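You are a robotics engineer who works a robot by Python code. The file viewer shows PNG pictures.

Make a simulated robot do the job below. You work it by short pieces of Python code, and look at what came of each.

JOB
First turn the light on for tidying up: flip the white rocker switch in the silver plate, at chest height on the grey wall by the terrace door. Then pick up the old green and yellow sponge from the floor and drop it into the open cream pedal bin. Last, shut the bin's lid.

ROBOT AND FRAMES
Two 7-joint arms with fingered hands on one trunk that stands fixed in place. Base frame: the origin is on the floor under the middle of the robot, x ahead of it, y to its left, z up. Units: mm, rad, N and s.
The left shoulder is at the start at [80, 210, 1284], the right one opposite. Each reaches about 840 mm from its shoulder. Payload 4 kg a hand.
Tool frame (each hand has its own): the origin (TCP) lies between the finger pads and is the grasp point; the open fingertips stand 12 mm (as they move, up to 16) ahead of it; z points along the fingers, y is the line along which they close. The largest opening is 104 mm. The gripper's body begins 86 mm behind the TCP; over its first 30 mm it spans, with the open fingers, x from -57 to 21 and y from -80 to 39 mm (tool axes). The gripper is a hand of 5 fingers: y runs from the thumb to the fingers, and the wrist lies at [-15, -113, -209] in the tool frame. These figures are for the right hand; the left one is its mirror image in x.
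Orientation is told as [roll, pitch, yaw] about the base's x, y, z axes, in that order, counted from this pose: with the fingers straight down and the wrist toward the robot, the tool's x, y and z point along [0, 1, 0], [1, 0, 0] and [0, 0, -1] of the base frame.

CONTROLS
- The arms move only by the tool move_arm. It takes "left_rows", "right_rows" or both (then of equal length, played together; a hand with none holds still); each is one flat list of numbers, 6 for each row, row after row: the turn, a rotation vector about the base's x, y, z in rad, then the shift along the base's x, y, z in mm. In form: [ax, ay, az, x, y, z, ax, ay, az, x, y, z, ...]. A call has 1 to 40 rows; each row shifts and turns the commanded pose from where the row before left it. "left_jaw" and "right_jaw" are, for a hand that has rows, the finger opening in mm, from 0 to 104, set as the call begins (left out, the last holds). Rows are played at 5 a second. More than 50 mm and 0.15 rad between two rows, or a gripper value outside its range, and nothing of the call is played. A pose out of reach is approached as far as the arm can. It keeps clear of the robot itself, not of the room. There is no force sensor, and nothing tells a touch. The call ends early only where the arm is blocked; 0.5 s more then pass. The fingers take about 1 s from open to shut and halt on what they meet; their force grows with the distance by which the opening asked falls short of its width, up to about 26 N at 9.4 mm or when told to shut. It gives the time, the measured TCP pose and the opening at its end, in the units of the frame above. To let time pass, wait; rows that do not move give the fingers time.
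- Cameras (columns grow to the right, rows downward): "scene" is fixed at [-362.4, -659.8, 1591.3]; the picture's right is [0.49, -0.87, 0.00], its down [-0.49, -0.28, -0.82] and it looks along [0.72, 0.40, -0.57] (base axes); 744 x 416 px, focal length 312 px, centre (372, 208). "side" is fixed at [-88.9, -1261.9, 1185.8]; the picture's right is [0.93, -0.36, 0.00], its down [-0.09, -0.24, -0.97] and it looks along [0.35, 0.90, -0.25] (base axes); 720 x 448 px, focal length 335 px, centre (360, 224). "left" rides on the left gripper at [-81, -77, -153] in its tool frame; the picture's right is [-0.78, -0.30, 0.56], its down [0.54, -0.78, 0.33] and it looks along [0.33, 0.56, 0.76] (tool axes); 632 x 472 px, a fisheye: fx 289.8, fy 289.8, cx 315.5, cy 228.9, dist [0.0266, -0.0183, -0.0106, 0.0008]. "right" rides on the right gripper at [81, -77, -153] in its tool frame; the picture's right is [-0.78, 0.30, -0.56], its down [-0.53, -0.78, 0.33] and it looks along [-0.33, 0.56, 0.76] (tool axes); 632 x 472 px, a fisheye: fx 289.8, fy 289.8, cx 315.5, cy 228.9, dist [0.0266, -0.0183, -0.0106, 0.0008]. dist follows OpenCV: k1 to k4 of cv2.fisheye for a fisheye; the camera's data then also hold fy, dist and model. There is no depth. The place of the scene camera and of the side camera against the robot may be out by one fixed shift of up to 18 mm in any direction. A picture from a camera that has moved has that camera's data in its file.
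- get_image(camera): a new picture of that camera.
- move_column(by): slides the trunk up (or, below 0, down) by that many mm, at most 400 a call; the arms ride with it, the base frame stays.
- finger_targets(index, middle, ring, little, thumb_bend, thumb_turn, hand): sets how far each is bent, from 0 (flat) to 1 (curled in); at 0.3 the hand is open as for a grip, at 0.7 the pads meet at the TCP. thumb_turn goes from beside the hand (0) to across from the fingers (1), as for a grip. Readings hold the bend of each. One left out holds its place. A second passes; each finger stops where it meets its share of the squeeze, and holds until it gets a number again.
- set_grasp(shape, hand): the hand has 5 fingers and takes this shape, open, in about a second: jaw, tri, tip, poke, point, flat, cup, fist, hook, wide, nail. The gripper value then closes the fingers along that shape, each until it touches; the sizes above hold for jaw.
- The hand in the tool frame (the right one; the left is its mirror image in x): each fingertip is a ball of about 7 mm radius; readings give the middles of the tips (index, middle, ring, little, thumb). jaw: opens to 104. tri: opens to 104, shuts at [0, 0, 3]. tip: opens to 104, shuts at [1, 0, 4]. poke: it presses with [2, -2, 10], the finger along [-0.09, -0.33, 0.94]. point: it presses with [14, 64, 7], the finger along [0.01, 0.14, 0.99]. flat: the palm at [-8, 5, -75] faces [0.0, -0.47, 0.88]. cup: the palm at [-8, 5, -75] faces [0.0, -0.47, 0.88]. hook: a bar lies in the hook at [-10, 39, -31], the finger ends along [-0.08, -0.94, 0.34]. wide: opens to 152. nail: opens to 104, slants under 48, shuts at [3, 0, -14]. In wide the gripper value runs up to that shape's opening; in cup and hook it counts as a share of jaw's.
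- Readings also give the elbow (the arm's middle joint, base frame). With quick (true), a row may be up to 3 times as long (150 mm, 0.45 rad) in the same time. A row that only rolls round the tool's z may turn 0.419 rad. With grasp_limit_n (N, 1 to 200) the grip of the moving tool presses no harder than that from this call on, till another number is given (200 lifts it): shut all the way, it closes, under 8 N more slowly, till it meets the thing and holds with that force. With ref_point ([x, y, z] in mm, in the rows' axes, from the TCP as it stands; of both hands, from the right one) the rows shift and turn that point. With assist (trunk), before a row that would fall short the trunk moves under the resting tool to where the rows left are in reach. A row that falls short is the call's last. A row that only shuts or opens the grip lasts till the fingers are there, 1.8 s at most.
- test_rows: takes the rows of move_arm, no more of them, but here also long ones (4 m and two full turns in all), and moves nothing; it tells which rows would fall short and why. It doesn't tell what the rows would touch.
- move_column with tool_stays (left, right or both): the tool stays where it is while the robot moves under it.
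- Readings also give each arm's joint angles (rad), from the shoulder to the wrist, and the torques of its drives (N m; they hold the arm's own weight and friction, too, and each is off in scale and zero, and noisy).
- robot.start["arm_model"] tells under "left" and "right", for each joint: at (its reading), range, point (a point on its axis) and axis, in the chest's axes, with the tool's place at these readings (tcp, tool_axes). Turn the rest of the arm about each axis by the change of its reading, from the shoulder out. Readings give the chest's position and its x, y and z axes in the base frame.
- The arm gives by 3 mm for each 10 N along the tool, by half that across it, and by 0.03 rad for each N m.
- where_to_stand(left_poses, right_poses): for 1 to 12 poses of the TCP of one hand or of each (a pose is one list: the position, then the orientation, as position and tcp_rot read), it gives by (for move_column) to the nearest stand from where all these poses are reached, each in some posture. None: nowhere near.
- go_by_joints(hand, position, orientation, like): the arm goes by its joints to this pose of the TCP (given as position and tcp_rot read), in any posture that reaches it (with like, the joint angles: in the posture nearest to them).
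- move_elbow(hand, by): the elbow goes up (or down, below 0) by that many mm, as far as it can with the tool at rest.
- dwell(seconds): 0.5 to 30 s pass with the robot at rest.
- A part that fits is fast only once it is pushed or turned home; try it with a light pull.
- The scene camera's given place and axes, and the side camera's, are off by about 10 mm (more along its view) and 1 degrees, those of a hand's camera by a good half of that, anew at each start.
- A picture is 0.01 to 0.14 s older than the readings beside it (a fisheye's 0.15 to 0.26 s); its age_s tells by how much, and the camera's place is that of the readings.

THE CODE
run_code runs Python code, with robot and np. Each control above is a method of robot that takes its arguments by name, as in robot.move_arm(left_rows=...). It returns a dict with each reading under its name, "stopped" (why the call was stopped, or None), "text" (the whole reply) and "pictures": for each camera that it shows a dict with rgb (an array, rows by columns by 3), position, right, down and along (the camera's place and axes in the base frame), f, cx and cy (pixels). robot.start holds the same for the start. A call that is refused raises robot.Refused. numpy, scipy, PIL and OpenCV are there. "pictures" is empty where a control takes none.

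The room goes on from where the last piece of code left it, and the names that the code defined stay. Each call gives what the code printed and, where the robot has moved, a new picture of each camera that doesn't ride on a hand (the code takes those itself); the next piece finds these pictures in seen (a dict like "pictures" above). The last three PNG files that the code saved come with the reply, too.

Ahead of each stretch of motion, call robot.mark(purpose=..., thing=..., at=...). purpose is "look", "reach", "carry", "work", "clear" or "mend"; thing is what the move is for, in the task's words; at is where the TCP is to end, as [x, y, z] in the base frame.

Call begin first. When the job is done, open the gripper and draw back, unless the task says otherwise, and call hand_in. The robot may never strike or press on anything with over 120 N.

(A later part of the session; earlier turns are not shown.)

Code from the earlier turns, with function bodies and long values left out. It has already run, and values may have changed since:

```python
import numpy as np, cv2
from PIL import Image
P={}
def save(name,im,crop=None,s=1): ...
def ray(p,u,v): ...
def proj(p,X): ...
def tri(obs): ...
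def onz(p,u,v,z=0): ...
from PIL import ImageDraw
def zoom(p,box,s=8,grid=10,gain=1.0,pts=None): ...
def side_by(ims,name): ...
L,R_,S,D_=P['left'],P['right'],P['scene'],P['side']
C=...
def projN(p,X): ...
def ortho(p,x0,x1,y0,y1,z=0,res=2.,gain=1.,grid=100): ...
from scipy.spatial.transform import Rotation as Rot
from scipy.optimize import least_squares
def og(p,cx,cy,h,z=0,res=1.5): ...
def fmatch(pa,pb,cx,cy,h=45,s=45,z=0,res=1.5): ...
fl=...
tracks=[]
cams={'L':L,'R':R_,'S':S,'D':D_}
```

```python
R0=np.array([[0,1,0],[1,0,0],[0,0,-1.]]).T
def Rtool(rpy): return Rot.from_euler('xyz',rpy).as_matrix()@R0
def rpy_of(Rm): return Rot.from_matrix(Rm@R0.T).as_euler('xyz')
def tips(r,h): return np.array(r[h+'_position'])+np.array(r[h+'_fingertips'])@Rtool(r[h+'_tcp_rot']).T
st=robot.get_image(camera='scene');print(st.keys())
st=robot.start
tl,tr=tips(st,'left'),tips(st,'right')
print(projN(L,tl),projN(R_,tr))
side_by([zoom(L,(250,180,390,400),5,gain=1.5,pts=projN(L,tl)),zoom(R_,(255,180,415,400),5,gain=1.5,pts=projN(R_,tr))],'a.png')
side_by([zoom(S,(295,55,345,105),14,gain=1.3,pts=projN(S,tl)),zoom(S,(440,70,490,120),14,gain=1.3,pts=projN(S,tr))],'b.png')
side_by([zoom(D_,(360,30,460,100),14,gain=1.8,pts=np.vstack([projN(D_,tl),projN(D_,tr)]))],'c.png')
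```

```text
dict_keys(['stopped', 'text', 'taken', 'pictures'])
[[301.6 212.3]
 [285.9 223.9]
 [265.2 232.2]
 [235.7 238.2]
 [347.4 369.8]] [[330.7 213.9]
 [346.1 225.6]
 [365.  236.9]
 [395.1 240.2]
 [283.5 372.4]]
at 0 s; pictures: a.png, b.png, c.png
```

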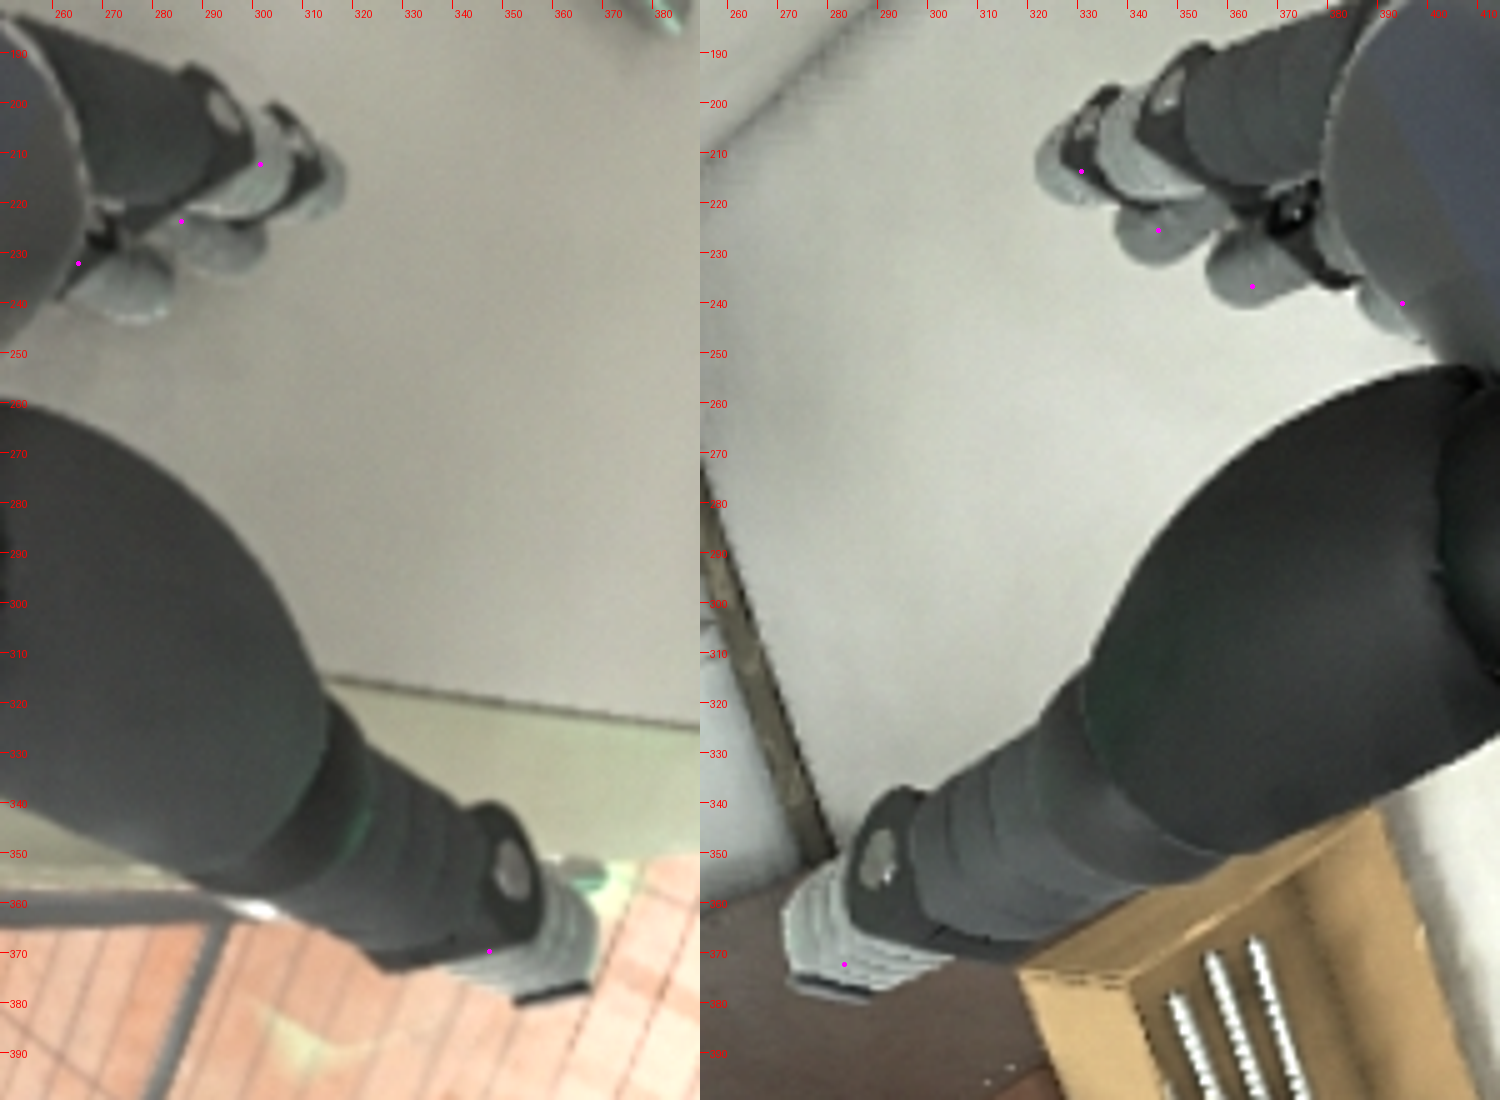

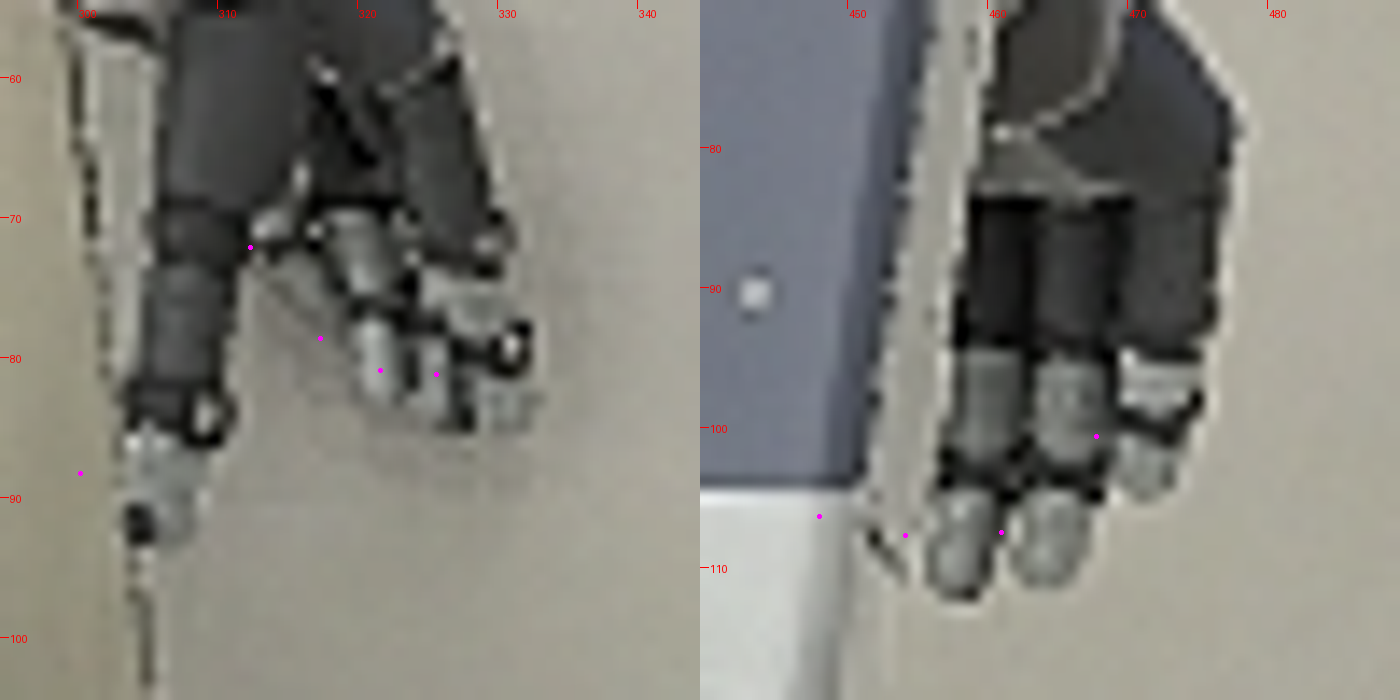

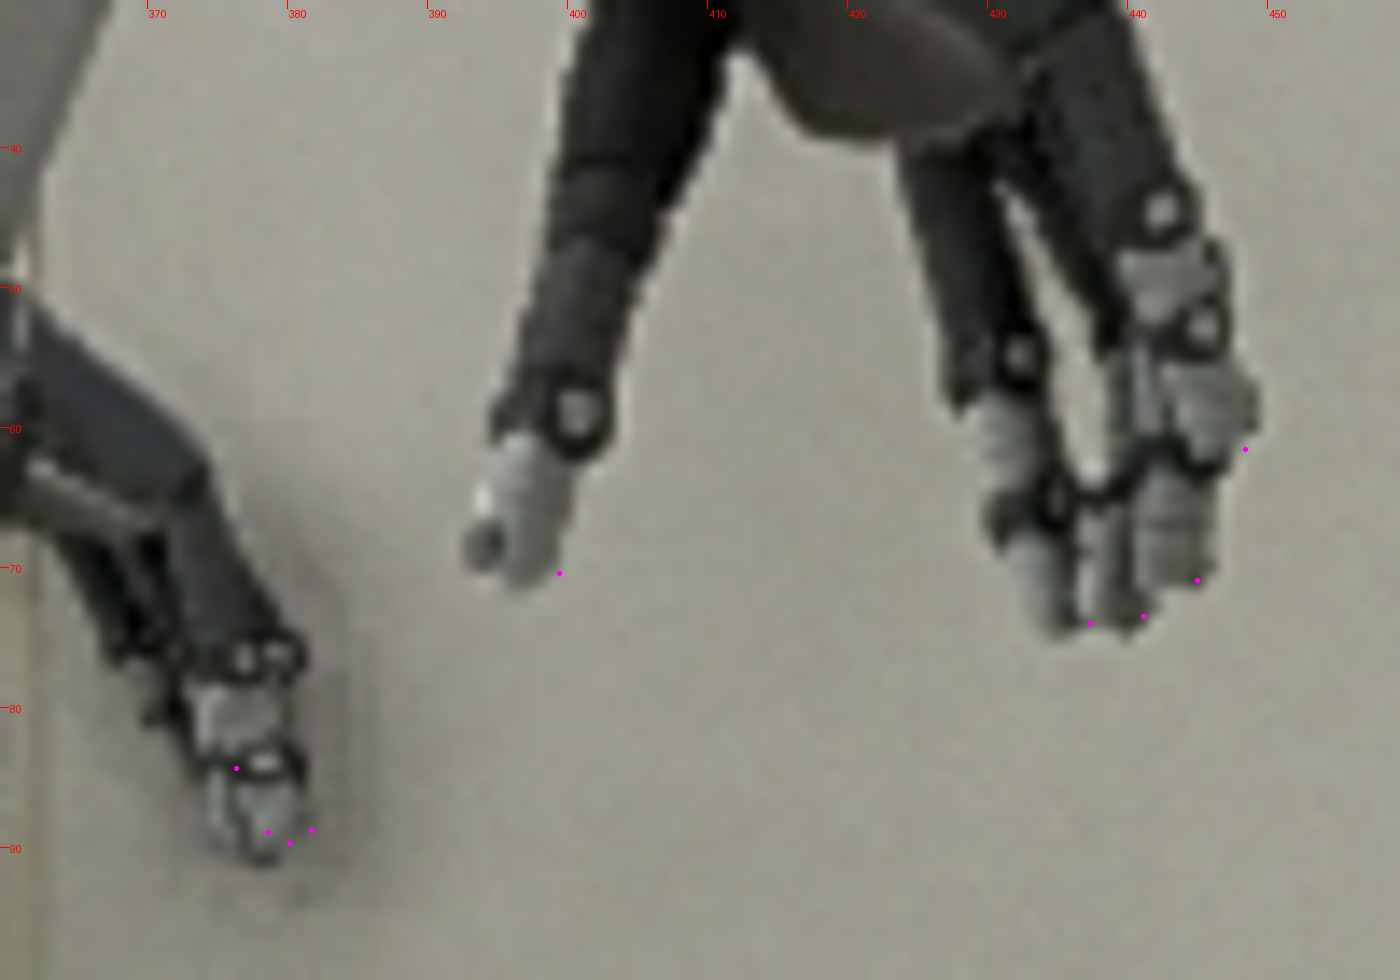

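```python
def adj(p,x):
    # x: rot (rad) and shift (mm) in the camera's own axes
    A=np.array([p['right'],p['down'],p['along']]).T
    U,_,Vt=np.linalg.svd(A);A=U@Vt
    B=A@Rot.from_rotvec(x[:3]).as_matrix()
    q=dict(p);q['position']=np.array(p['position'])+A@x[3:6];q['right'],q['down'],q['along']=B.T
    return q
known=[('L',tl[0],(310,215),1.5),('L',tl[1],(294.5,226.5),1.5),('L',tl[2],(275.5,235.5),1.5),('L',tl[4],(357.5,369),3),
('R',tr[0],(330,212),1.5),('R',tr[1],(346,224.5),1.5),('R',tr[2],(364,233),1.5),('R',tr[4],(283,369),3),
('S',tl[0],(330.3,83.5),.7),('S',tl[1],(326,83.3),.7),('S',tl[4],(306,91),.8),('S',tr[1],(458,110),.6),('S',tr[2],(464.3,109.3),.6),('S',tr[3],(471.3,103),.6),
('D',tr[4],(396.3,69),.7),('D',tr[0],(434.8,73),.7),('D',tr[1],(439,72.5),.7),('D',tr[2],(443.3,69),.7),('D',tr[3],(446,60),.8),('D',tl[0],(378.3,89),.7)]
T=[(k,t) for k,t in tracks]
for k,v in C.items(): T.append((k,dict(zip('LRSD',v))))
# sponge top corners
T+=[('sp_far_left',{'L':(460.5,330.3),'R':(83,263.7),'S':(335,329.3)}),('sp_far_right',{'L':(470.3,323.7),'R':(92.8,268.7),'S':(344.7,332.3)}),
('sp_near_right',{'L':(479.3,338.5),'R':(84.7,287),'S':(336.5,347.3),'D':(353,393.3)}),('sp_near_left',{'L':(469.3,345.3),'R':(74.5,280.7),'S':(327,343.3),'D':(347.3,386.3)}),
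('tabL',{'L':(565,313),'R':(120.3,336.3),'S':(378.7,313),'D':(358.3,314.8)}),('tabR',{'L':(582.7,297.7),'R':(143.3,346.7),'S':(397,319.7),'D':(369,325.7)})]
names='LRSD'
X0=[tri([(cams[n],*uv) for n,uv in t.items()])[0] for k,t in T]
def res(x):
    cs={n:adj(cams[n],x[6*i:6*i+6]) for i,n in enumerate(names)}
    r=[]
    for i,n in enumerate(names):
        s=(0.007,4) if n in 'LR' else (0.012,12)
        r+=list(x[6*i:6*i+3]/s[0])+list(x[6*i+3:6*i+6]/s[1])
    for n,X,uv,s in known: r+=list((proj(cs[n],X)-uv)/s)
    for j,(k,t) in enumerate(T):
        X=x[24+3*j:27+3*j]
        s=0.25 if k=='floor' else 0.5
        for n,uv in t.items(): r+=list((proj(cs[n],X)-uv)/s)
        if k=='floor': r.append(X[2]/0.5)
    return np.array(r)
sol=least_squares(res,np.concatenate([np.zeros(24),np.ravel(X0)]),loss='soft_l1',x_scale='jac')
cal={n:sol.x[6*i:6*i+6] for i,n in enumerate(names)}
for n in names: print(n,np.degrees(cal[n][:3]).round(2).tolist(),cal[n][3:])
cov=np.linalg.inv(sol.jac.T@sol.jac)
PT={}
for j,(k,t) in enumerate(T):
    if k!='floor': PT[k]=sol.x[24+3*j:27+3*j];print(k,PT[k],np.sqrt(np.diag(cov)[24+3*j:27+3*j]))
print(np.sqrt(np.mean(sol.fun**2)))
cc={n:adj(cams[n],cal[n]) for n in names}
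for n,X,uv,s in known: print(n,proj(cc[n],X)-uv,end=' ')
```

```text
L [-0.01, -0.54, 0.14] [-4.1 -2.6 -8.2]
R [-0.05, 0.04, -0.32] [-0.4  1.2 -7.8]
S [-0.2, 0.07, 0.29] [-15.9  -4.8 -15.5]
D [0.28, 0.08, 0.33] [ 5.5  1.5 14.9]
pTL [ 581.8  -67.8 1284.6] [1.7 1.1 1.6]
pTR [ 640.6 -124.4 1284.2] [1.6 1.1 1.5]
pBL [ 581.6  -67.  1202.1] [1.6 1.1 1.7]
pBR [ 639.7 -127.2 1202.2] [1.8 1.3 1.7]
rTL [ 592.5  -84.  1270.9] [1.6 1.1 1.5]
rTR [ 622.2 -116.1 1271.6] [1.6 1.1 1.5]
rBL [ 587.5  -89.4 1216.6] [1.6 1.1 1.8]
rBR [ 618.4 -120.8 1217.1] [1.6 1.2 1.6]
sL [ 588.1  -75.9 1244. ] [1.6 1.1 1.8]
sR [ 630.3 -120.7 1243.9] [1.7 1.1 1.7]
sp_far_left [449.9  50.6  31. ] [5.3 4.1 7.1]
sp_far_right [457.3  -8.1  35.6] [5.6 4.1 7.2]
sp_near_right [364.9 -16.6  31.4] [5.3 4.3 4.8]
sp_near_left [359.3  43.7  25.8] [5.2 4.  3.9]
tabL [ 282.6 -310.8  608.5] [3.1 2.  2.5]
tabR [ 289.2 -383.9  608. ] [3.2 2.1 2.4]
0.5545953969240135
L [0.  1.3] L [0.1 0.8] L [-1.  -0.1] L [-2.1 -1.9] R [0.6 0.8] R [-0.6 -0.3] R [-0.4  2.2] R [ 1.4 -4.5] S [-0.1  0.1] S [0.2 0.1] S [-0.3 -0. ] S [-0.2 -0.2] S [0.3 0.3] S [-0. -0.] D [ 0.3 -0.1] D [ 0.3 -0.4] D [-0.1 -0.5] D [-0.5  0.3] D [ 0.2 -0.3] D [ 1.  -0.3]
at 0 s; pictures: none, as the robot has not moved
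```

```python
cL,cR,cS,cD=[cc[n] for n in 'LRSD']
def fitcirc(obs,x0,tilt=False):
    def f(x):
        r=[]
        for p,pts in obs:
            for uv in pts:
                X=onz(p,*uv,x[2]);r.append(np.hypot(*(X[:2]-x[:2]))-x[3])
        return r
    s=least_squares(f,x0);return s.x,np.std(s.fun)
rimL=[(538,249.3),(566,278),(561,299),(508.3,281),(515,262),(525,253),(553,254),(520,308),(535,314)]
rimR=[(146,272.7),(177.8,303),(116.7,303),(126,281),(168,281),(150,337),(168,328),(123,324)]
rimS=[(396,304.3),(425.3,332),(381,309.5),(412,309.5),(421,319),(420,345)]
rimD=[(398,354.5),(385,356.3),(417,359),(400,402),(385,399)]
print('rim',fitcirc([(cL,rimL),(cR,rimR),(cS,rimS),(cD,rimD)],[440,-340,350,115]))
print('foot',fitcirc([(cS,[(396,391.3),(380,386),(412,384.5),(373,376),(418.5,375)])],[440,-340,0,115]))
print('lid ends',tri([(cL,535.3,329.7),(cR,99.7,320.5)]),tri([(cL,591,282.5),(cR,167.5,353.5)]))
print('hinge',tri([(cS,395.7,356.7),(cD,375.7,400)]),tri([(cS,380.5,351.3),(cD,367,391)]))
print('cab corner',tri([(cR,278,419),(cS,516,341),(cD,430,339.5)]), 'cab foot',onz(cR,213.5,382),onz(cL,610,268))
print('box corner',tri([(cR,319,374),(cS,562,287.5),(cD,528,297.5)]))
print('base',tri([(cL,503,352.5),(cR,43,287.5)]),tri([(cL,547.5,363),(cR,83.5,314.5)]),tri([(cL,562,402),(cR,97.5,361)]))
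n=np.array([1,1,0])/2**.5
for p,uv in [(cR,(72,262.5)),(cR,(81,261)),(cR,(120,253.5)),(cR,(160,247)),(cR,(235,232)),(cS,(333,328.5)),(cS,(325,330)),(cS,(360,323)),(cS,(430,305)),(cL,(452,341)),(cL,(456,330)),(cL,(480,252))]:
    X=onz(p,*uv);print(X,X@n)
side_by([ortho(p,200,700,-200,300,z=30,res=.8,gain=1.5,grid=50) for p in (cL,cR,cS)],'a.png')
```

```text
rim (array([ 432. , -335. ,  344.1,  122.7]), np.float64(2.090951795438609))
foot (array([-378.9, -650.9, 1604. ,    0. ]), np.float64(3.996337354952133e-09))
lid ends (array([ 286. , -221. ,  485.1]), [array([0.1, 0.3]), array([ 0.2, -0.3])]) (array([ 304.4, -466.5,  515.1]), [array([-0.2, -0.5]), array([-0.3,  0.5])])
hinge (array([ 316.4, -378.8,  315.3]), [array([ 0.1, -0.2]), array([-0.2,  0.2])]) (array([ 316.5, -304.8,  293.3]), [array([-0. ,  0.2]), array([ 0.1, -0.1])])
cab corner (array([ 261.3, -759.3,  796.5]), [array([-1.1,  0.1]), array([0.9, 0. ]), array([ 0.4, -0.3])]) cab foot [ 268.2 -796.4    0. ] [ 265.  -798.4    0. ]
box corner (array([ 426.1, -818.8,  877.7]), [array([11.9, -1.5]), array([-8.3,  1.7]), array([-4.9,  2.4])])
base (array([286.4, -91.3, 770.1]), [array([1.9, 4.4]), array([ 2.4, -4.1])]) (array([ 247.5, -196.7,  753.4]), [array([ -0.3, -15.8]), array([-11.5,   8.7])]) (array([ 138.7, -237.1,  711.6]), [array([  9.4, -29.3]), array([-25.2,   7.6])])
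[423.9 112.4   0. ] 379.23625739875655
[458.3  75.1   0. ] 377.1758930323699
[607.5 -78.7   0. ] 373.8772896764597
[ 754.4 -237.8    0. ] 365.31179563179154
[1067.4 -550.     0. ] 365.85489960380346
[464.4  79.    0. ] 384.24928215961506
[434.1 113.9   0. ] 387.5231842211073
[571.2 -39.6   0. ] 375.8489384476537
[ 891.3 -356.2    0. ] 378.3604301645724
[423.5 115.2   0. ] 380.918609662527
[464.2  73.1   0. ] 379.95057733803236
[ 751.1 -226.8    0. ] 370.7872083097744
at 0 s; pictures: a.png
```

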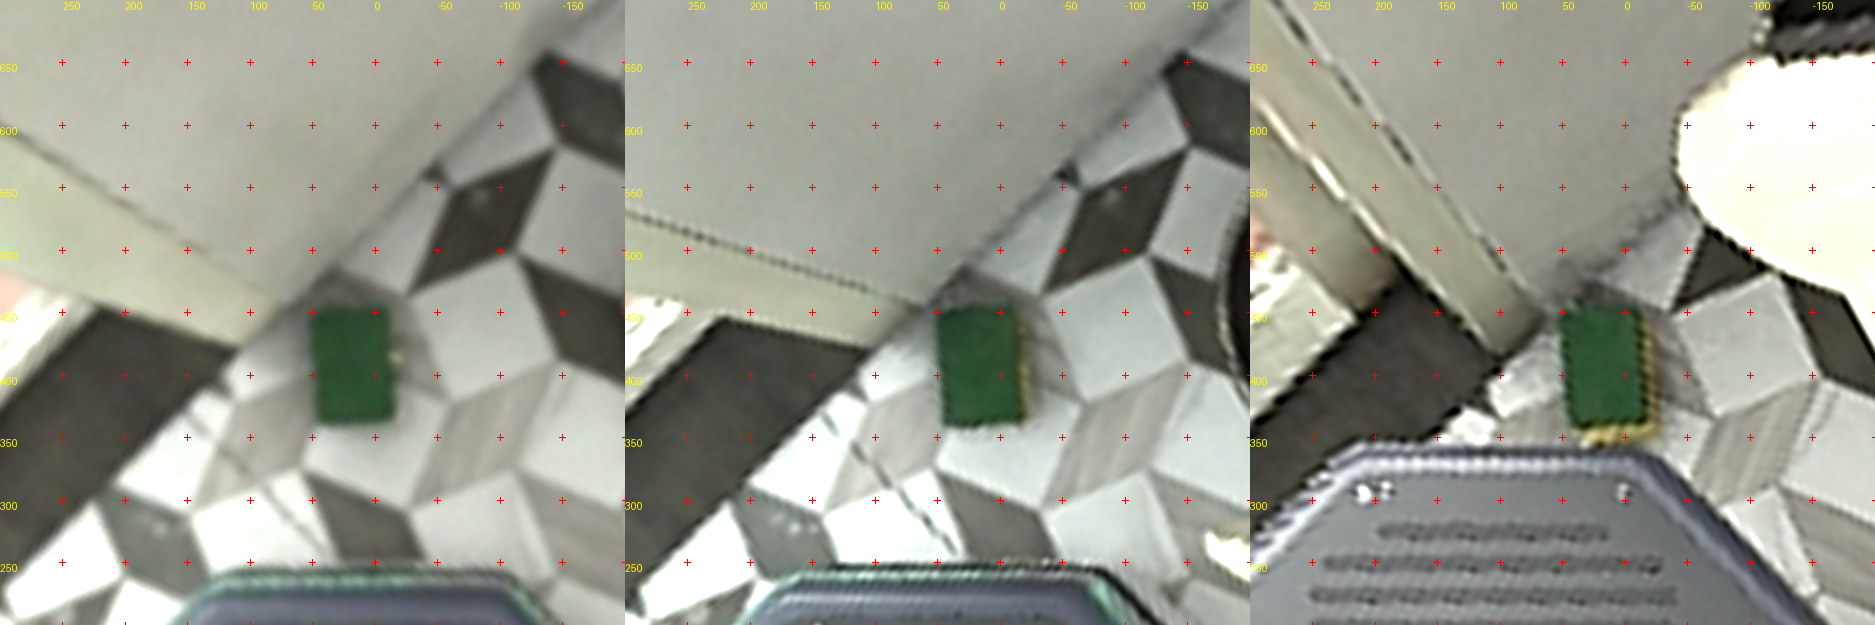

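```python
AM=robot.start['arm_model']
def fk(h,q,chest=(2.7,-3.3,1284.)):
    m=AM[h];Rm=np.eye(3);t=np.zeros(3);pts=[];axs=[]
    for i in range(7):
        p=np.array(m['point'][i]);a=np.array(m['axis'][i]);a=a/np.linalg.norm(a)
        pts.append(Rm@p+t);axs.append(Rm@a)
        Ri=Rot.from_rotvec(a*(q[i]-m['at'][i])).as_matrix()
        t=t+Rm@(p-Ri@p);Rm=Rm@Ri
    c=np.array(chest)
    return Rm@np.array(m['tcp'])+t+c,Rm@np.array(m['tool_axes']).T,np.array(pts)+c,np.array(axs)
def ikstep(h,q,pos,Rm,chest,it=30):
    q=np.array(q,float);rg=np.array(AM[h]['range'])
    for _ in range(it):
        p,Rc,pts,ax=fk(h,q,chest)
        e=np.r_[(pos-p)/300,Rot.from_matrix(Rm@Rc.T).as_rotvec()]
        if np.linalg.norm(e)<1e-4:break
        J=np.vstack([np.cross(ax,p-pts).T/300,ax.T])
        dq=J.T@np.linalg.solve(J@J.T+1e-4*np.eye(6),e)
        q=np.clip(q+dq*min(1,.2/np.abs(dq).max()),rg[:,0],rg[:,1])
    return q,np.linalg.norm(e)
def ease(n):
    s=np.linspace(0,1,n+1);return 0.5*(3*s**2-2*s**3)+0.5*s
def rows_from(poses):
    out=[]
    for (p0,Ra),(p1,Rb) in zip(poses[:-1],poses[1:]):
        out+=list(Rot.from_matrix(Rb@Ra.T).as_rotvec())+list(np.array(p1)-np.array(p0))
    return [float(x) for x in out]
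def line(p0,Ra,p1,Rb,n,e=True):
    rv=Rot.from_matrix(Rb@Ra.T).as_rotvec()
    ss=ease(n) if e else np.linspace(0,1,n+1)
    return [(np.array(p0)+s*(np.array(p1)-np.array(p0)),Rot.from_rotvec(s*rv).as_matrix()@Ra) for s in ss]
def lim(rows):
    a=np.array(rows).reshape(-1,6);return len(a),round(np.linalg.norm(a[:,:3],axis=1).max(),3),round(np.linalg.norm(a[:,3:],axis=1).max(),1)
def pose(r,h): return np.array(r[h+'_position'],float),Rtool(r[h+'_tcp_rot'])
def sim(h,q,poses,chest=(2.7,-3.3,1284.),every=3):
    for i,(p,Rm) in enumerate(poses):
        q,e=ikstep(h,q,p,Rm,chest)
        if i%every==0 or i==len(poses)-1:
            pts=fk(h,q,chest)[2];print(i,p,'q',np.round(q,2).tolist(),'elb',pts[3],'wr',pts[5],'e%.3f'%e)
    return q
d=np.radians
nw=np.array([1,1,0])/2**.5
press=np.array([603.6,-104.4,1226.])
Rsw=Rtool([0,d(-80),d(45)])
tipoff=Rsw@np.array([2,-2,3.])+7*nw
pre=press-tipoff-45*nw
pr,Rr=pose(st,'right');pl,Rl=pose(st,'left')
path1=line(pr,Rr,pre,Rsw,14);print(lim(rows_from(path1)))
q1=sim('right',st['right_joint angles'],path1)
print(robot.test_rows(right_rows=rows_from(path1))['text'])
Rsp=Rtool([0,0,d(94)])
path2=line(pre,Rsw,[389,15,15+650+30],Rsp,20)
q2=sim('right',q1,path2)
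for tgt,rp in [((393,-47,1363),(0,0,0)),((385,-35,1363),(0,-.2,0)),((380,-30,1400),(0,-.3,0))]:
    pL=line(pl,Rl,tgt,Rtool(rp),5);sim('left',st['left_joint angles'],pL,every=10);print(robot.test_rows(left_rows=rows_from(pL))['text'])
print(robot.where_to_stand(right_poses=[[389,15,14,0,0,d(94)]])['text'])
```

```text
(14, np.float64(0.14), np.float64(31.9))
0 [ 399.6 -437.7 1349.6] q [1.3, 1.66, -0.5, 1.46, 1.43, -2.01, 0.11] elb [ 150.7 -502.7 1295.4] wr [ 286.6 -453.2 1559. ] e0.000
3 [ 427.3 -389.  1329.5] q [1.27, 1.46, -0.44, 1.68, 1.43, -1.84, 0.17] elb [ 161.1 -495.9 1234.9] wr [ 275.  -436.5 1506.7] e0.000
6 [ 468.2 -317.1 1299.8] q [1.18, 1.1, -0.43, 1.92, 1.36, -1.52, 0.09] elb [ 172.7 -453.8 1134. ] wr [ 279.9 -411.6 1411.7] e0.000
9 [ 512.3 -239.5 1267.8] q [1.02, 0.67, -0.49, 1.99, 1.35, -1.1, -0.3] elb [ 163.3 -362.2 1038.7] wr [ 319.6 -377.4 1295.1] e0.000
12 [ 549.9 -173.5 1240.5] q [0.8, 0.44, -0.51, 1.81, 1.73, -0.83, -0.99] elb [ 151.4 -298.5 1006.1] wr [ 382.2 -336.8 1194.9] e0.000
14 [ 566.4 -144.4 1228.5] q [0.66, 0.42, -0.47, 1.65, 2.01, -0.82, -1.37] elb [ 158.5 -283.  1003.6] wr [ 417.4 -314.7 1153.1] e0.000
every row is in reach
right fingertips at the last pose, as now bent (base frame): [[570.0, -130.0, 1286.0], [583.0, -141.0, 1287.0], [592.0, -156.0, 1288.0], [589.0, -180.0, 1289.0], [559.0, -149.0, 1171.0]]
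0 [ 566.4 -144.4 1228.5] q [0.66, 0.42, -0.47, 1.65, 2.01, -0.82, -1.37] elb [ 158.5 -283.  1003.6] wr [ 417.4 -314.7 1153.1] e0.000
3 [ 547.7 -127.6 1172.3] q [0.72, 0.36, -0.52, 1.65, 1.91, -0.97, -1.38] elb [ 141.6 -278.   998.2] wr [ 409. -317. 1130.] e0.000
6 [ 520.6 -103.3 1090.8] q [0.78, 0.3, -0.59, 1.62, 1.74, -1.15, -1.42] elb [ 123.9 -269.1  993.1] wr [ 402.2 -310.1 1099.3] e0.000
9 [488.8 -74.7 995. ] q [0.79, 0.24, -0.67, 1.57, 1.52, -1.27, -1.49] elb [ 110.4 -258.8  989.5] wr [ 400.6 -285.4 1063.5] e0.000
12 [455.7 -44.9 895.6] q [0.74, 0.2, -0.78, 1.47, 1.28, -1.28, -1.55] elb [ 105.2 -252.6  988. ] wr [ 403.7 -240.4 1021.9] e0.000
15 [425.  -17.4 803.4] q [0.62, 0.23, -0.89, 1.31, 1.1, -1.18, -1.54] elb [ 117.1 -255.9  989.8] wr [ 408.2 -182.3  974.8] e0.000
18 [400.4   4.8 729.1] q [0.41, 0.32, -0.97, 1.08, 1.04, -1.04, -1.47] elb [ 150.7 -259.5  996.6] wr [ 411.2 -125.7  928.5] e0.000
20 [389.  15. 695.] q [0.26, 0.38, -1.0, 0.94, 1.05, -0.97, -1.43] elb [ 174.9 -253.7 1002.6] wr [411.9 -97.1 904.2] e0.000
0 [ 428.1  -12.1 1363.4] q [-1.18, 1.72, 0.52, 1.43, -1.39, -2.01, -0.2] elb [ 184.5  -71.2 1312.5] wr [ 315.3    2.7 1573. ] e0.000
5 [ 393.  -47. 1363.] q [-1.32, 1.71, 0.5, 1.44, -1.47, -2.01, -0.12] elb [ 143.8  -83.4 1308.9] wr [ 279.6  -32.  1572.2] e0.000
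left hand would fall short: row 2, 3, 4, 5 (row 2: the arm would meet the robot's body; short by 7.0 mm and 0.0 rad; the last pose is in reach with the trunk moved by 50.0 mm; with assist the robot looks for a place from which the rows are in reach)
left fingertips at the last pose, as now bent (base frame): [[450.0, -51.0, 1360.0], [451.0, -34.0, 1359.0], [452.0, -17.0, 1363.0], [449.0, -2.0, 1382.0], [333.0, -45.0, 1361.0]]
0 [ 428.1  -12.1 1363.4] q [-1.18, 1.72, 0.52, 1.43, -1.39, -2.01, -0.2] elb [ 184.5  -71.2 1312.5] wr [ 315.3    2.7 1573. ] e0.000
5 [ 385.  -35. 1363.] q [-1.35, 1.57, 0.36, 1.64, -1.42, -1.96, -0.16] elb [ 140.3  -84.8 1266.7] wr [ 232.3  -20.  1545.5] e0.000
every row is in reach
left fingertips at the last pose, as now bent (base frame): [[441.0, -39.0, 1372.0], [442.0, -22.0, 1371.0], [442.0, -5.0, 1375.0], [435.0, 10.0, 1393.0], [326.0, -33.0, 1349.0]]
0 [ 428.1  -12.1 1363.4] q [-1.18, 1.72, 0.52, 1.43, -1.39, -2.01, -0.2] elb [ 184.5  -71.2 1312.5] wr [ 315.3    2.7 1573. ] e0.000
5 [ 380.  -30. 1400.] q [-1.35, 1.63, 0.28, 1.63, -1.44, -1.94, -0.18] elb [ 141.   -85.1 1282.2] wr [ 209.8  -15.  1566.4] e0.000
every row is in reach
left fingertips at the last pose, as now bent (base frame): [[435.0, -34.0, 1415.0], [436.0, -17.0, 1414.0], [436.0, 0.0, 1418.0], [427.0, 15.0, 1436.0], [323.0, -28.0, 1381.0]]
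by: None
at 0 s; pictures: scene, side
```

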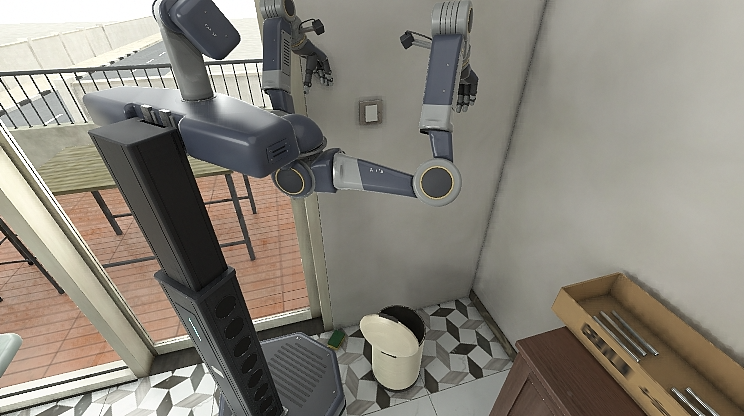

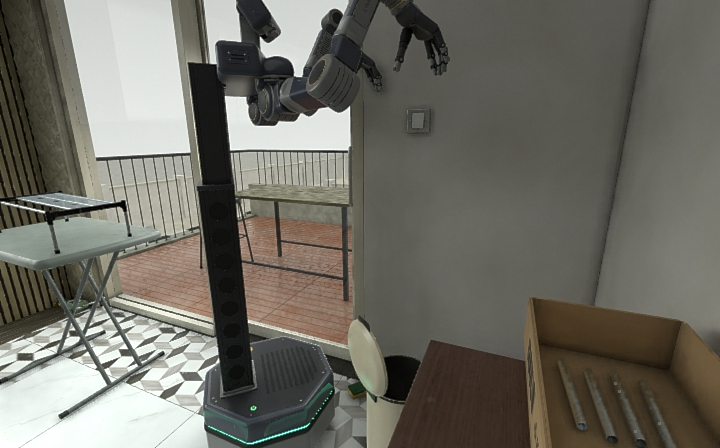

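```python
def ws(h,p,rpy):
    r=robot.where_to_stand(**{h+'_poses':[[*map(float,p),*map(float,rpy)]]});return r.get('by')
for z in (14,40,100,200,300): print(z,ws('right',(389,15,z),(0,0,d(94))))
for h in ('right','left'):
  for x in (389,409):
    for yaw in (94,75,60,45,0,-45,-86,110,135):
        out=[]
        for lean in (0,-15,15,-30):
            Rm=Rot.from_euler('y',d(lean)).as_matrix()@Rtool([0,0,d(yaw)])
            out.append(ws(h,(x,15,16),rpy_of(Rm)))
        print(h,x,yaw,out)
```

```text
14 None
40 -600.0
100 -600.0
200 -600.0
300 -500.0
right 389 94 [None, -600.0, None, -600.0]
right 389 75 [-600.0, -600.0, None, None]
right 389 60 [-600.0, None, -600.0, None]
right 389 45 [None, None, -600.0, None]
right 389 0 [None, None, -600.0, None]
right 389 -45 [None, None, None, None]
right 389 -86 [None, None, None, None]
right 389 110 [None, -600.0, None, -600.0]
right 389 135 [None, None, None, -600.0]
right 409 94 [None, -600.0, None, -600.0]
right 409 75 [-600.0, -600.0, None, None]
right 409 60 [-600.0, None, None, None]
right 409 45 [-600.0, None, -600.0, None]
right 409 0 [None, None, -600.0, None]
right 409 -45 [None, None, None, None]
right 409 -86 [None, None, None, None]
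right 409 110 [None, None, None, -600.0]
right 409 135 [None, None, None, -600.0]
left 389 94 [None, None, None, None]
left 389 75 [None, None, None, None]
left 389 60 [None, None, None, None]
left 389 45 [None, None, None, None]
left 389 0 [None, None, -600.0, None]
left 389 -45 [-600.0, None, -600.0, None]
left 389 -86 [-600.0, -600.0, None, None]
left 389 110 [None, None, None, None]
left 389 135 [None, None, None, None]
left 409 94 [None, None, None, None]
left 409 75 [None, None, None, None]
left 409 60 [None, None, None, None]
left 409 45 [None, None, None, None]
left 409 0 [None, None, -600.0, None]
left 409 -45 [-600.0, None, -600.0, None]
left 409 -86 [None, -600.0, None, -600.0]
left 409 110 [None, None, None, None]
left 409 135 [None, None, None, None]
at 0 s; pictures: scene, side
```

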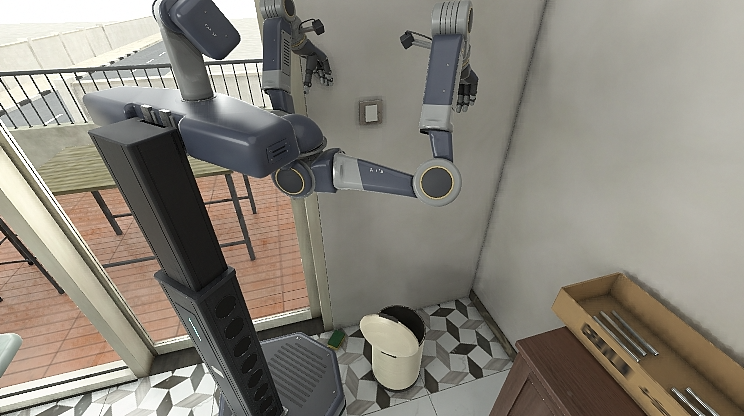

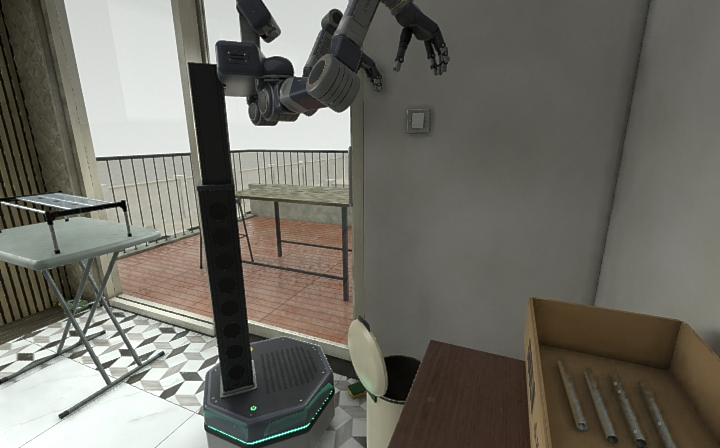

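```python
pL=line(pl,Rl,(388,-25,1345),Rtool((0,-.15,0)),7)
lrows=rows_from(pL)+[0.]*6*7
rrows=rows_from(path1)
t=robot.test_rows(left_rows=lrows,right_rows=rrows);print(t['text'])
if 'fall short' not in t['text']:
    robot.mark(purpose='reach',thing='white rocker switch',at=[float(x) for x in pre])
    r=robot.set_grasp(shape='poke',hand='right');print(r['text'])
    r=robot.move_arm(left_rows=lrows,right_rows=rrows);print(r['text'])
    def shot(c):
        return adj(robot.get_image(camera=c)['pictures'][c],cal[{'left':'L','right':'R','scene':'S','side':'D'}[c]])
    robot.get_image(camera='left')
    l2,r2=shot('left'),shot('right')
    sw=np.array([PT[k] for k in C]+[press])
    side_by([zoom(l2,(0,0,632,472),1,grid=50,gain=1.3,pts=projN(l2,sw)),zoom(r2,(0,0,632,472),1,grid=50,gain=1.3,pts=projN(r2,sw))],'a.png')
```

```text
right hand would fall short: row 11, 14 (row 11: the arm would meet the other arm; short by 7.0 mm and 0.035 rad; another posture of the arm reaches the last pose; with assist the robot looks for a place from which the rows are in reach)
left fingertips at the last pose, as now bent (base frame): [[444.0, -29.0, 1351.0], [446.0, -12.0, 1350.0], [446.0, 5.0, 1355.0], [440.0, 20.0, 1373.0], [329.0, -23.0, 1334.0]]
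right fingertips at the last pose, as now bent (base frame): [[570.0, -130.0, 1286.0], [583.0, -141.0, 1287.0], [592.0, -156.0, 1288.0], [589.0, -180.0, 1289.0], [559.0, -149.0, 1171.0]]
at 0 s; pictures: scene, side
```

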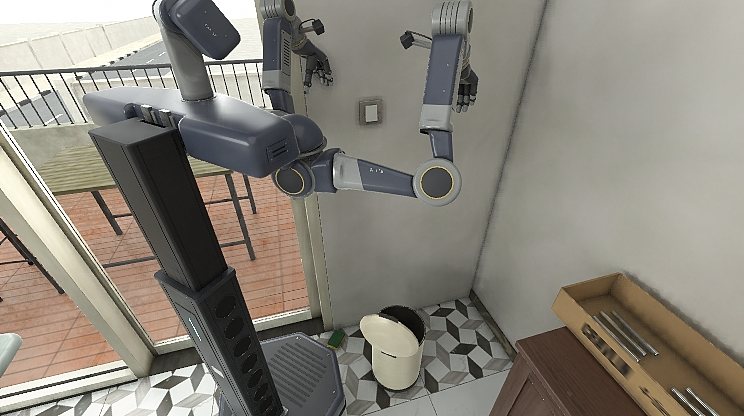

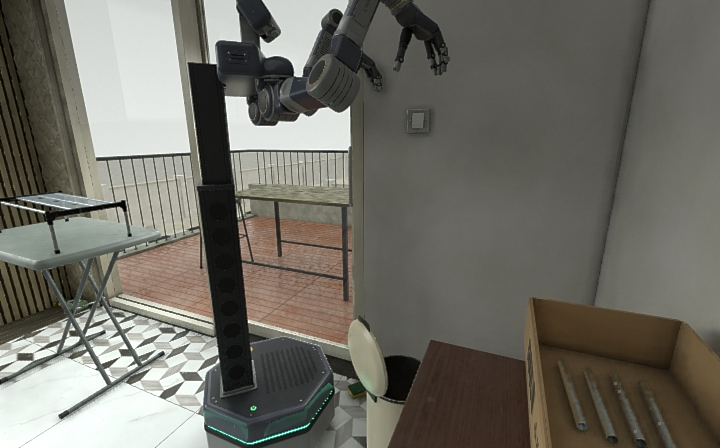

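```python
import itertools
out=[]
ft=np.array(st['left_fingertips'])
for x,y,z,ro,pi,ya in itertools.product((360,390,420),(-60,-30,0,30),(1300,1363,1430,1500),(-.3,0,.3),(0,-.3,-.6),(-.5,0)):
    Rm=Rtool((ro,pi,ya));p=np.array((x,y,z),float)
    w=((p+ft@Rm.T)@nw).max()+7
    if not 315<w<342: continue
    q=np.array(st['left_joint angles'])
    for pp,RR in line(pl,Rl,p,Rm,4)[1:]: q,e=ikstep('left',q,pp,RR,(2.7,-3.3,1284.),it=8)
    if e>1e-3: continue
    pts=fk('left',q)[2]
    out.append((np.linalg.norm(pts[3]-[80,-210,1284]),(x,y,z,ro,pi,ya),round(w),pts[3],pts[5],np.round(q,2).tolist()))
out.sort(key=lambda a:-a[0])
print(np.linalg.norm(np.array(st['left_elbow'])-[80,-210,1284]))
for o in out[:25]: print(round(o[0]),*o[1:])
```

```text
175.75192744320043
256 (360, 30, 1300, 0.3, -0.6, 0) 333 [ 119.1  -29.9 1105.9] [ 151.   -17.5 1404.6] [-1.4, 1.0, 0.14, 2.09, -1.57, -1.75, -0.2]
253 (390, 0, 1300, 0.3, -0.6, 0) 333 [ 124.1  -31.9 1109.7] [ 181.   -47.5 1404.6] [-1.38, 1.02, 0.2, 1.96, -1.5, -1.69, -0.09]
246 (420, -30, 1300, 0.3, -0.6, 0) 333 [ 131.3  -36.  1117.6] [ 211.   -77.5 1404.6] [-1.35, 1.05, 0.24, 1.82, -1.46, -1.63, 0.01]
246 (420, -60, 1500, -0.3, 0, 0) 335 [ 168.3  -36.  1433.5] [ 306.6   16.1 1695.4] [-1.18, 2.14, 0.6, 1.0, -1.33, -2.0, 0.17]
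239 (360, 0, 1300, 0, -0.6, 0) 318 [ 100.   -40.1 1117. ] [ 148.3   15.  1408.6] [-1.47, 1.05, 0.23, 2.18, -1.38, -1.72, -0.12]
239 (390, -30, 1300, 0, -0.6, 0) 318 [ 105.   -40.3 1118.1] [ 178.3  -15.  1408.6] [-1.45, 1.05, 0.3, 2.06, -1.31, -1.63, -0.02]
236 (390, 0, 1300, 0, -0.6, 0) 339 [ 111.   -41.6 1121.1] [ 178.3   15.  1408.6] [-1.43, 1.06, 0.32, 2.15, -1.28, -1.65, -0.13]
235 (420, -30, 1300, 0, -0.6, 0) 339 [ 116.7  -42.4 1123.5] [ 208.3  -15.  1408.6] [-1.4, 1.07, 0.37, 2.01, -1.23, -1.56, -0.03]
234 (420, -60, 1500, -0.3, -0.3, -0.5) 322 [ 164.3  -42.7 1424.6] [ 310.8   86.5 1653.2] [-1.2, 2.11, 0.67, 1.31, -1.03, -1.93, -0.37]
234 (420, -60, 1300, 0, -0.6, 0) 318 [ 112.6  -43.  1123.6] [ 208.3  -45.  1408.6] [-1.42, 1.07, 0.35, 1.92, -1.26, -1.55, 0.07]
232 (360, 30, 1300, 0, -0.6, 0) 339 [ 108.   -44.  1124.3] [ 148.3   45.  1408.6] [-1.44, 1.07, 0.24, 2.27, -1.37, -1.73, -0.24]
227 (420, -30, 1300, 0.3, -0.6, -0.5) 326 [ 115.7  -46.9 1130.6] [ 213.9   28.5 1404.6] [-1.4, 1.09, 0.47, 2.13, -0.95, -1.55, -0.53]
225 (420, -60, 1300, -0.3, -0.6, 0) 326 [  97.   -47.6 1128.6] [ 216.    16.1 1397.3] [-1.47, 1.08, 0.53, 2.11, -0.98, -1.48, 0.0]
225 (390, -30, 1300, -0.3, -0.6, 0) 326 [  90.4  -47.7 1128.1] [ 186.    46.1 1397.3] [-1.5, 1.08, 0.48, 2.24, -1.03, -1.57, -0.08]
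223 (420, -30, 1500, 0, -0.3, -0.5) 338 [ 168.7  -48.7 1410.2] [ 277.9   64.8 1666.4] [-1.2, 2.06, 0.51, 1.3, -1.15, -1.94, -0.51]
222 (390, 0, 1300, 0.3, -0.6, -0.5) 326 [ 110.5  -49.5 1133.8] [ 183.9   58.5 1404.6] [-1.42, 1.11, 0.42, 2.26, -1.01, -1.66, -0.62]
219 (360, 0, 1300, -0.3, -0.6, 0) 326 [  87.1  -51.1 1133.7] [ 156.    76.2 1397.3] [-1.52, 1.11, 0.4, 2.36, -1.12, -1.68, -0.17]
216 (390, 0, 1500, -0.3, -0.6, -0.5) 341 [ 147.4  -52.6 1415.1] [ 247.5  164.6 1597.3] [-1.28, 2.08, 0.57, 1.73, -0.97, -1.96, -0.66]
213 (420, -60, 1500, 0, -0.3, -0.5) 317 [ 161.8  -54.1 1403.6] [ 277.9   34.8 1666.4] [-1.24, 2.04, 0.5, 1.24, -1.14, -1.9, -0.43]
211 (390, -30, 1500, 0, -0.3, -0.5) 317 [ 152.5  -55.  1407.6] [ 247.9   64.8 1666.4] [-1.27, 2.05, 0.44, 1.36, -1.19, -1.99, -0.52]
210 (360, 30, 1300, 0.3, -0.6, -0.5) 326 [ 108.1  -55.8 1144.8] [ 153.9   88.5 1404.6] [-1.44, 1.15, 0.34, 2.38, -1.11, -1.77, -0.74]
206 (420, -30, 1500, -0.3, -0.6, -0.5) 341 [ 154.7  -57.3 1401.1] [ 277.5  134.6 1597.3] [-1.25, 2.02, 0.64, 1.65, -0.89, -1.85, -0.59]
199 (390, 0, 1363, 0.3, -0.6, 0) 333 [ 144.5  -61.2 1169.4] [ 181.   -47.5 1467.6] [-1.33, 1.24, 0.14, 1.84, -1.52, -1.73, -0.2]
199 (420, -30, 1500, 0.3, -0.3, 0) 341 [ 179.1  -61.1 1370.2] [ 251.3  -77.5 1661.7] [-1.2, 1.92, 0.23, 1.02, -1.5, -1.93, -0.15]
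198 (420, -30, 1363, 0.3, -0.6, 0) 333 [ 150.4  -61.4 1173.5] [ 211.   -77.5 1467.6] [-1.3, 1.26, 0.19, 1.7, -1.48, -1.67, -0.09]
at 0 s; pictures: none, as the robot has not moved
```

```python
for tgt,rp in [((420,-60,1500),(-.3,0,0)),((410,-45,1490),(0,-.2,-.3)),((400,-35,1480),(0,-.25,0)),((405,-40,1450),(0,-.2,-.2))]:
    pL=line(pl,Rl,tgt,Rtool(rp),8);sim('left',st['left_joint angles'],pL,every=10)
    print('wall',((np.array(tgt)+ft@Rtool(rp).T)@nw).max()+7)
    rr=rows_from(path1)+rows_from(path2)
    lr=rows_from(pL);lr+=[0.]*(len(rr)-len(lr))
    print(robot.test_rows(left_rows=lr,right_rows=rr)['text'].split('\n')[:-2])
```

```text
0 [ 428.1  -12.1 1363.4] q [-1.18, 1.72, 0.52, 1.43, -1.39, -2.01, -0.2] elb [ 184.5  -71.2 1312.5] wr [ 315.3    2.7 1573. ] e0.000
8 [ 420.  -60. 1500.] q [-1.18, 2.15, 0.6, 1.0, -1.33, -2.0, 0.17] elb [ 167.8  -36.  1433.9] wr [ 306.6   16.1 1695.4] e0.000
wall 335.3542888120366
["left hand would fall short: row 1, 2, 3, 4, 5, 6, 7, 8 (row 1: the arm would meet the robot's body; short by 12.0 mm and 0.017 rad; the last pose is in reach with the trunk moved by 100.0 mm; with assist the robot looks for a place from which the rows are in reach)"]
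0 [ 428.1  -12.1 1363.4] q [-1.18, 1.72, 0.52, 1.43, -1.39, -2.01, -0.2] elb [ 184.5  -71.2 1312.5] wr [ 315.3    2.7 1573. ] e0.000
8 [ 410.  -45. 1490.] q [-1.23, 2.02, 0.44, 1.19, -1.27, -1.97, -0.29] elb [ 163.8  -55.3 1399.4] wr [ 268.5   14.5 1672.5] e0.000
wall 328.0488650789366
["left hand would fall short: row 1, 2, 3, 4, 5, 6, 7, 8 (row 1: the arm would meet the robot's body; short by 10.0 mm and 0.035 rad; the last pose is in reach with the trunk moved by 100.0 mm; with assist the robot looks for a place from which the rows are in reach)"]
0 [ 428.1  -12.1 1363.4] q [-1.18, 1.72, 0.52, 1.43, -1.39, -2.01, -0.2] elb [ 184.5  -71.2 1312.5] wr [ 315.3    2.7 1573. ] e0.000
8 [ 400.  -35. 1480.] q [-1.27, 1.92, 0.31, 1.25, -1.42, -1.97, -0.1] elb [ 161.   -67.7 1368. ] wr [ 238.4  -20.  1654.6] e0.000
wall 331.7227611373439
["left hand would fall short: row 1, 2, 3, 4, 5, 6, 7, 8 (row 1: the arm would meet the robot's body; short by 8.0 mm and 0.017 rad; the last pose is in reach with the trunk moved by 100.0 mm; with assist the robot looks for a place from which the rows are in reach)"]
0 [ 428.1  -12.1 1363.4] q [-1.18, 1.72, 0.52, 1.43, -1.39, -2.01, -0.2] elb [ 184.5  -71.2 1312.5] wr [ 315.3    2.7 1573. ] e0.000
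8 [ 405.  -40. 1450.] q [-1.27, 1.88, 0.4, 1.36, -1.32, -1.97, -0.28] elb [ 159.9  -70.7 1358.7] wr [ 258.3    5.  1632.5] e0.000
wall 330.2984276565094
["left hand would fall short: row 1, 2, 3, 4, 5, 6, 7, 8 (row 1: the arm would meet the robot's body; short by 6.0 mm and 0.017 rad; the last pose is in reach with the trunk moved by 50.0 mm; with assist the robot looks for a place from which the rows are in reach)"]
at 0 s; pictures: scene, side
```

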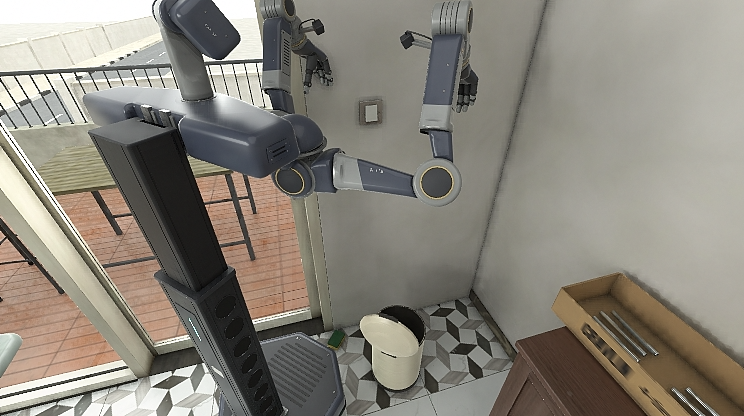

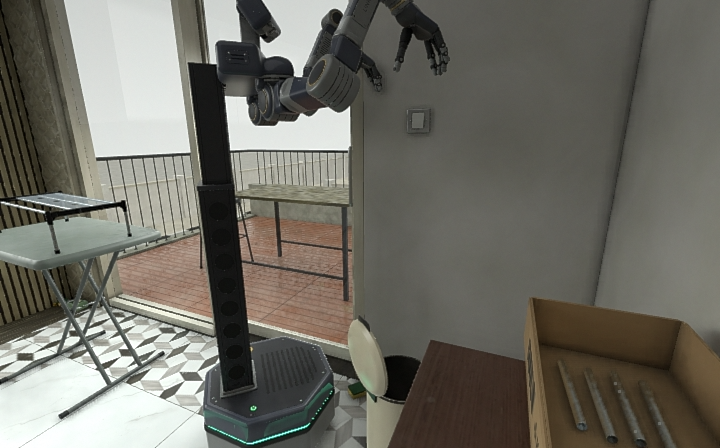

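```python
for tgt,rp in [((390,0,1300),(.2,-.6,0)),((400,-10,1270),(0,-.6,-.3)),((390,10,1230),(0,-.6,-.5)),((380,20,1200),(0,-.5,-.5)),((400,-10,1300),(0,-.4,-.2)),((390,10,1150),(0,-.6,-.7))]:
    pL=line(pl,Rl,tgt,Rtool(rp),8);sim('left',st['left_joint angles'],pL,every=10)
    print('wall',((np.array(tgt)+ft@Rtool(rp).T)@nw).max()+7,'cam',np.array(tgt)+Rtool(rp)@[-81,-77,-153])
    rr=rows_from(path1)+rows_from(path2)
    lr=rows_from(pL);lr+=[0.]*(len(rr)-len(lr))
    print(robot.test_rows(left_rows=lr,right_rows=rr)['text'].split('\n')[:-2])
```

```text
0 [ 428.1  -12.1 1363.4] q [-1.18, 1.72, 0.52, 1.43, -1.39, -2.01, -0.2] elb [ 184.5  -71.2 1312.5] wr [ 315.3    2.7 1573. ] e0.000
8 [ 390.    0. 1300.] q [-1.39, 1.03, 0.23, 2.02, -1.43, -1.67, -0.1] elb [ 120.   -34.8 1112.9] wr [ 178.9  -26.9 1407.6] e0.000
wall 335.05911693076695 cam [ 250.9 -109.8 1367. ]
['every row is in reach']
0 [ 428.1  -12.1 1363.4] q [-1.18, 1.72, 0.52, 1.43, -1.39, -2.01, -0.2] elb [ 184.5  -71.2 1312.5] wr [ 315.3    2.7 1573. ] e0.000
8 [ 400.  -10. 1270.] q [-1.46, 1.04, 0.58, 2.29, -0.88, -1.59, -0.41] elb [  97.9  -40.9 1118.1] wr [ 202.2   66.9 1378.6] e0.000
wall 338.3674026461462 cam [ 232.8  -43.1 1352.8]
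['every row is in reach']
0 [ 428.1  -12.1 1363.4] q [-1.18, 1.72, 0.52, 1.43, -1.39, -2.01, -0.2] elb [ 184.5  -71.2 1312.5] wr [ 315.3    2.7 1573. ] e0.000
8 [ 390.   10. 1230.] q [-1.47, 1.03, 0.9, 2.45, -0.51, -1.67, -0.72] elb [  91.4  -41.8 1118.9] wr [ 211.4  124.7 1338.7] e0.000
wall 341.9993992549708 cam [ 219.6   10.8 1312.8]
['every row is in reach']
0 [ 428.1  -12.1 1363.4] q [-1.18, 1.72, 0.52, 1.43, -1.39, -2.01, -0.2] elb [ 184.5  -71.2 1312.5] wr [ 315.3    2.7 1573. ] e0.000
8 [ 380.   20. 1200.] q [-1.48, 1.0, 0.96, 2.47, -0.53, -1.72, -0.75] elb [  86.1  -38.2 1113.3] wr [ 211.8  129.  1329.2] e0.000
wall 343.2936921509582 cam [ 217.5   16.5 1297.4]
['every row is in reach']
0 [ 428.1  -12.1 1363.4] q [-1.18, 1.72, 0.52, 1.43, -1.39, -2.01, -0.2] elb [ 184.5  -71.2 1312.5] wr [ 315.3    2.7 1573. ] e0.000
8 [ 400.  -10. 1300.] q [-1.39, 1.3, 0.48, 2.06, -1.15, -1.77, -0.4] elb [ 123.5  -72.3 1187.8] wr [ 220.8   41.6 1448.5] e0.000
wall 344.1152574330752 cam [ 256.   -63.5 1410.9]
['every row is in reach']
0 [ 428.1  -12.1 1363.4] q [-1.18, 1.72, 0.52, 1.43, -1.39, -2.01, -0.2] elb [ 184.5  -71.2 1312.5] wr [ 315.3    2.7 1573. ] e0.000
8 [ 390.   10. 1150.] q [-1.55, 0.84, 1.46, 2.44, 0.1, -1.62, -0.95] elb [  64.7  -12.6 1081.6] wr [ 237.8  157.9 1258.7] e0.000
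wall 336.48100553994016 cam [ 223.1   44.6 1232.8]
['every row is in reach']
at 0 s; pictures: scene, side
```

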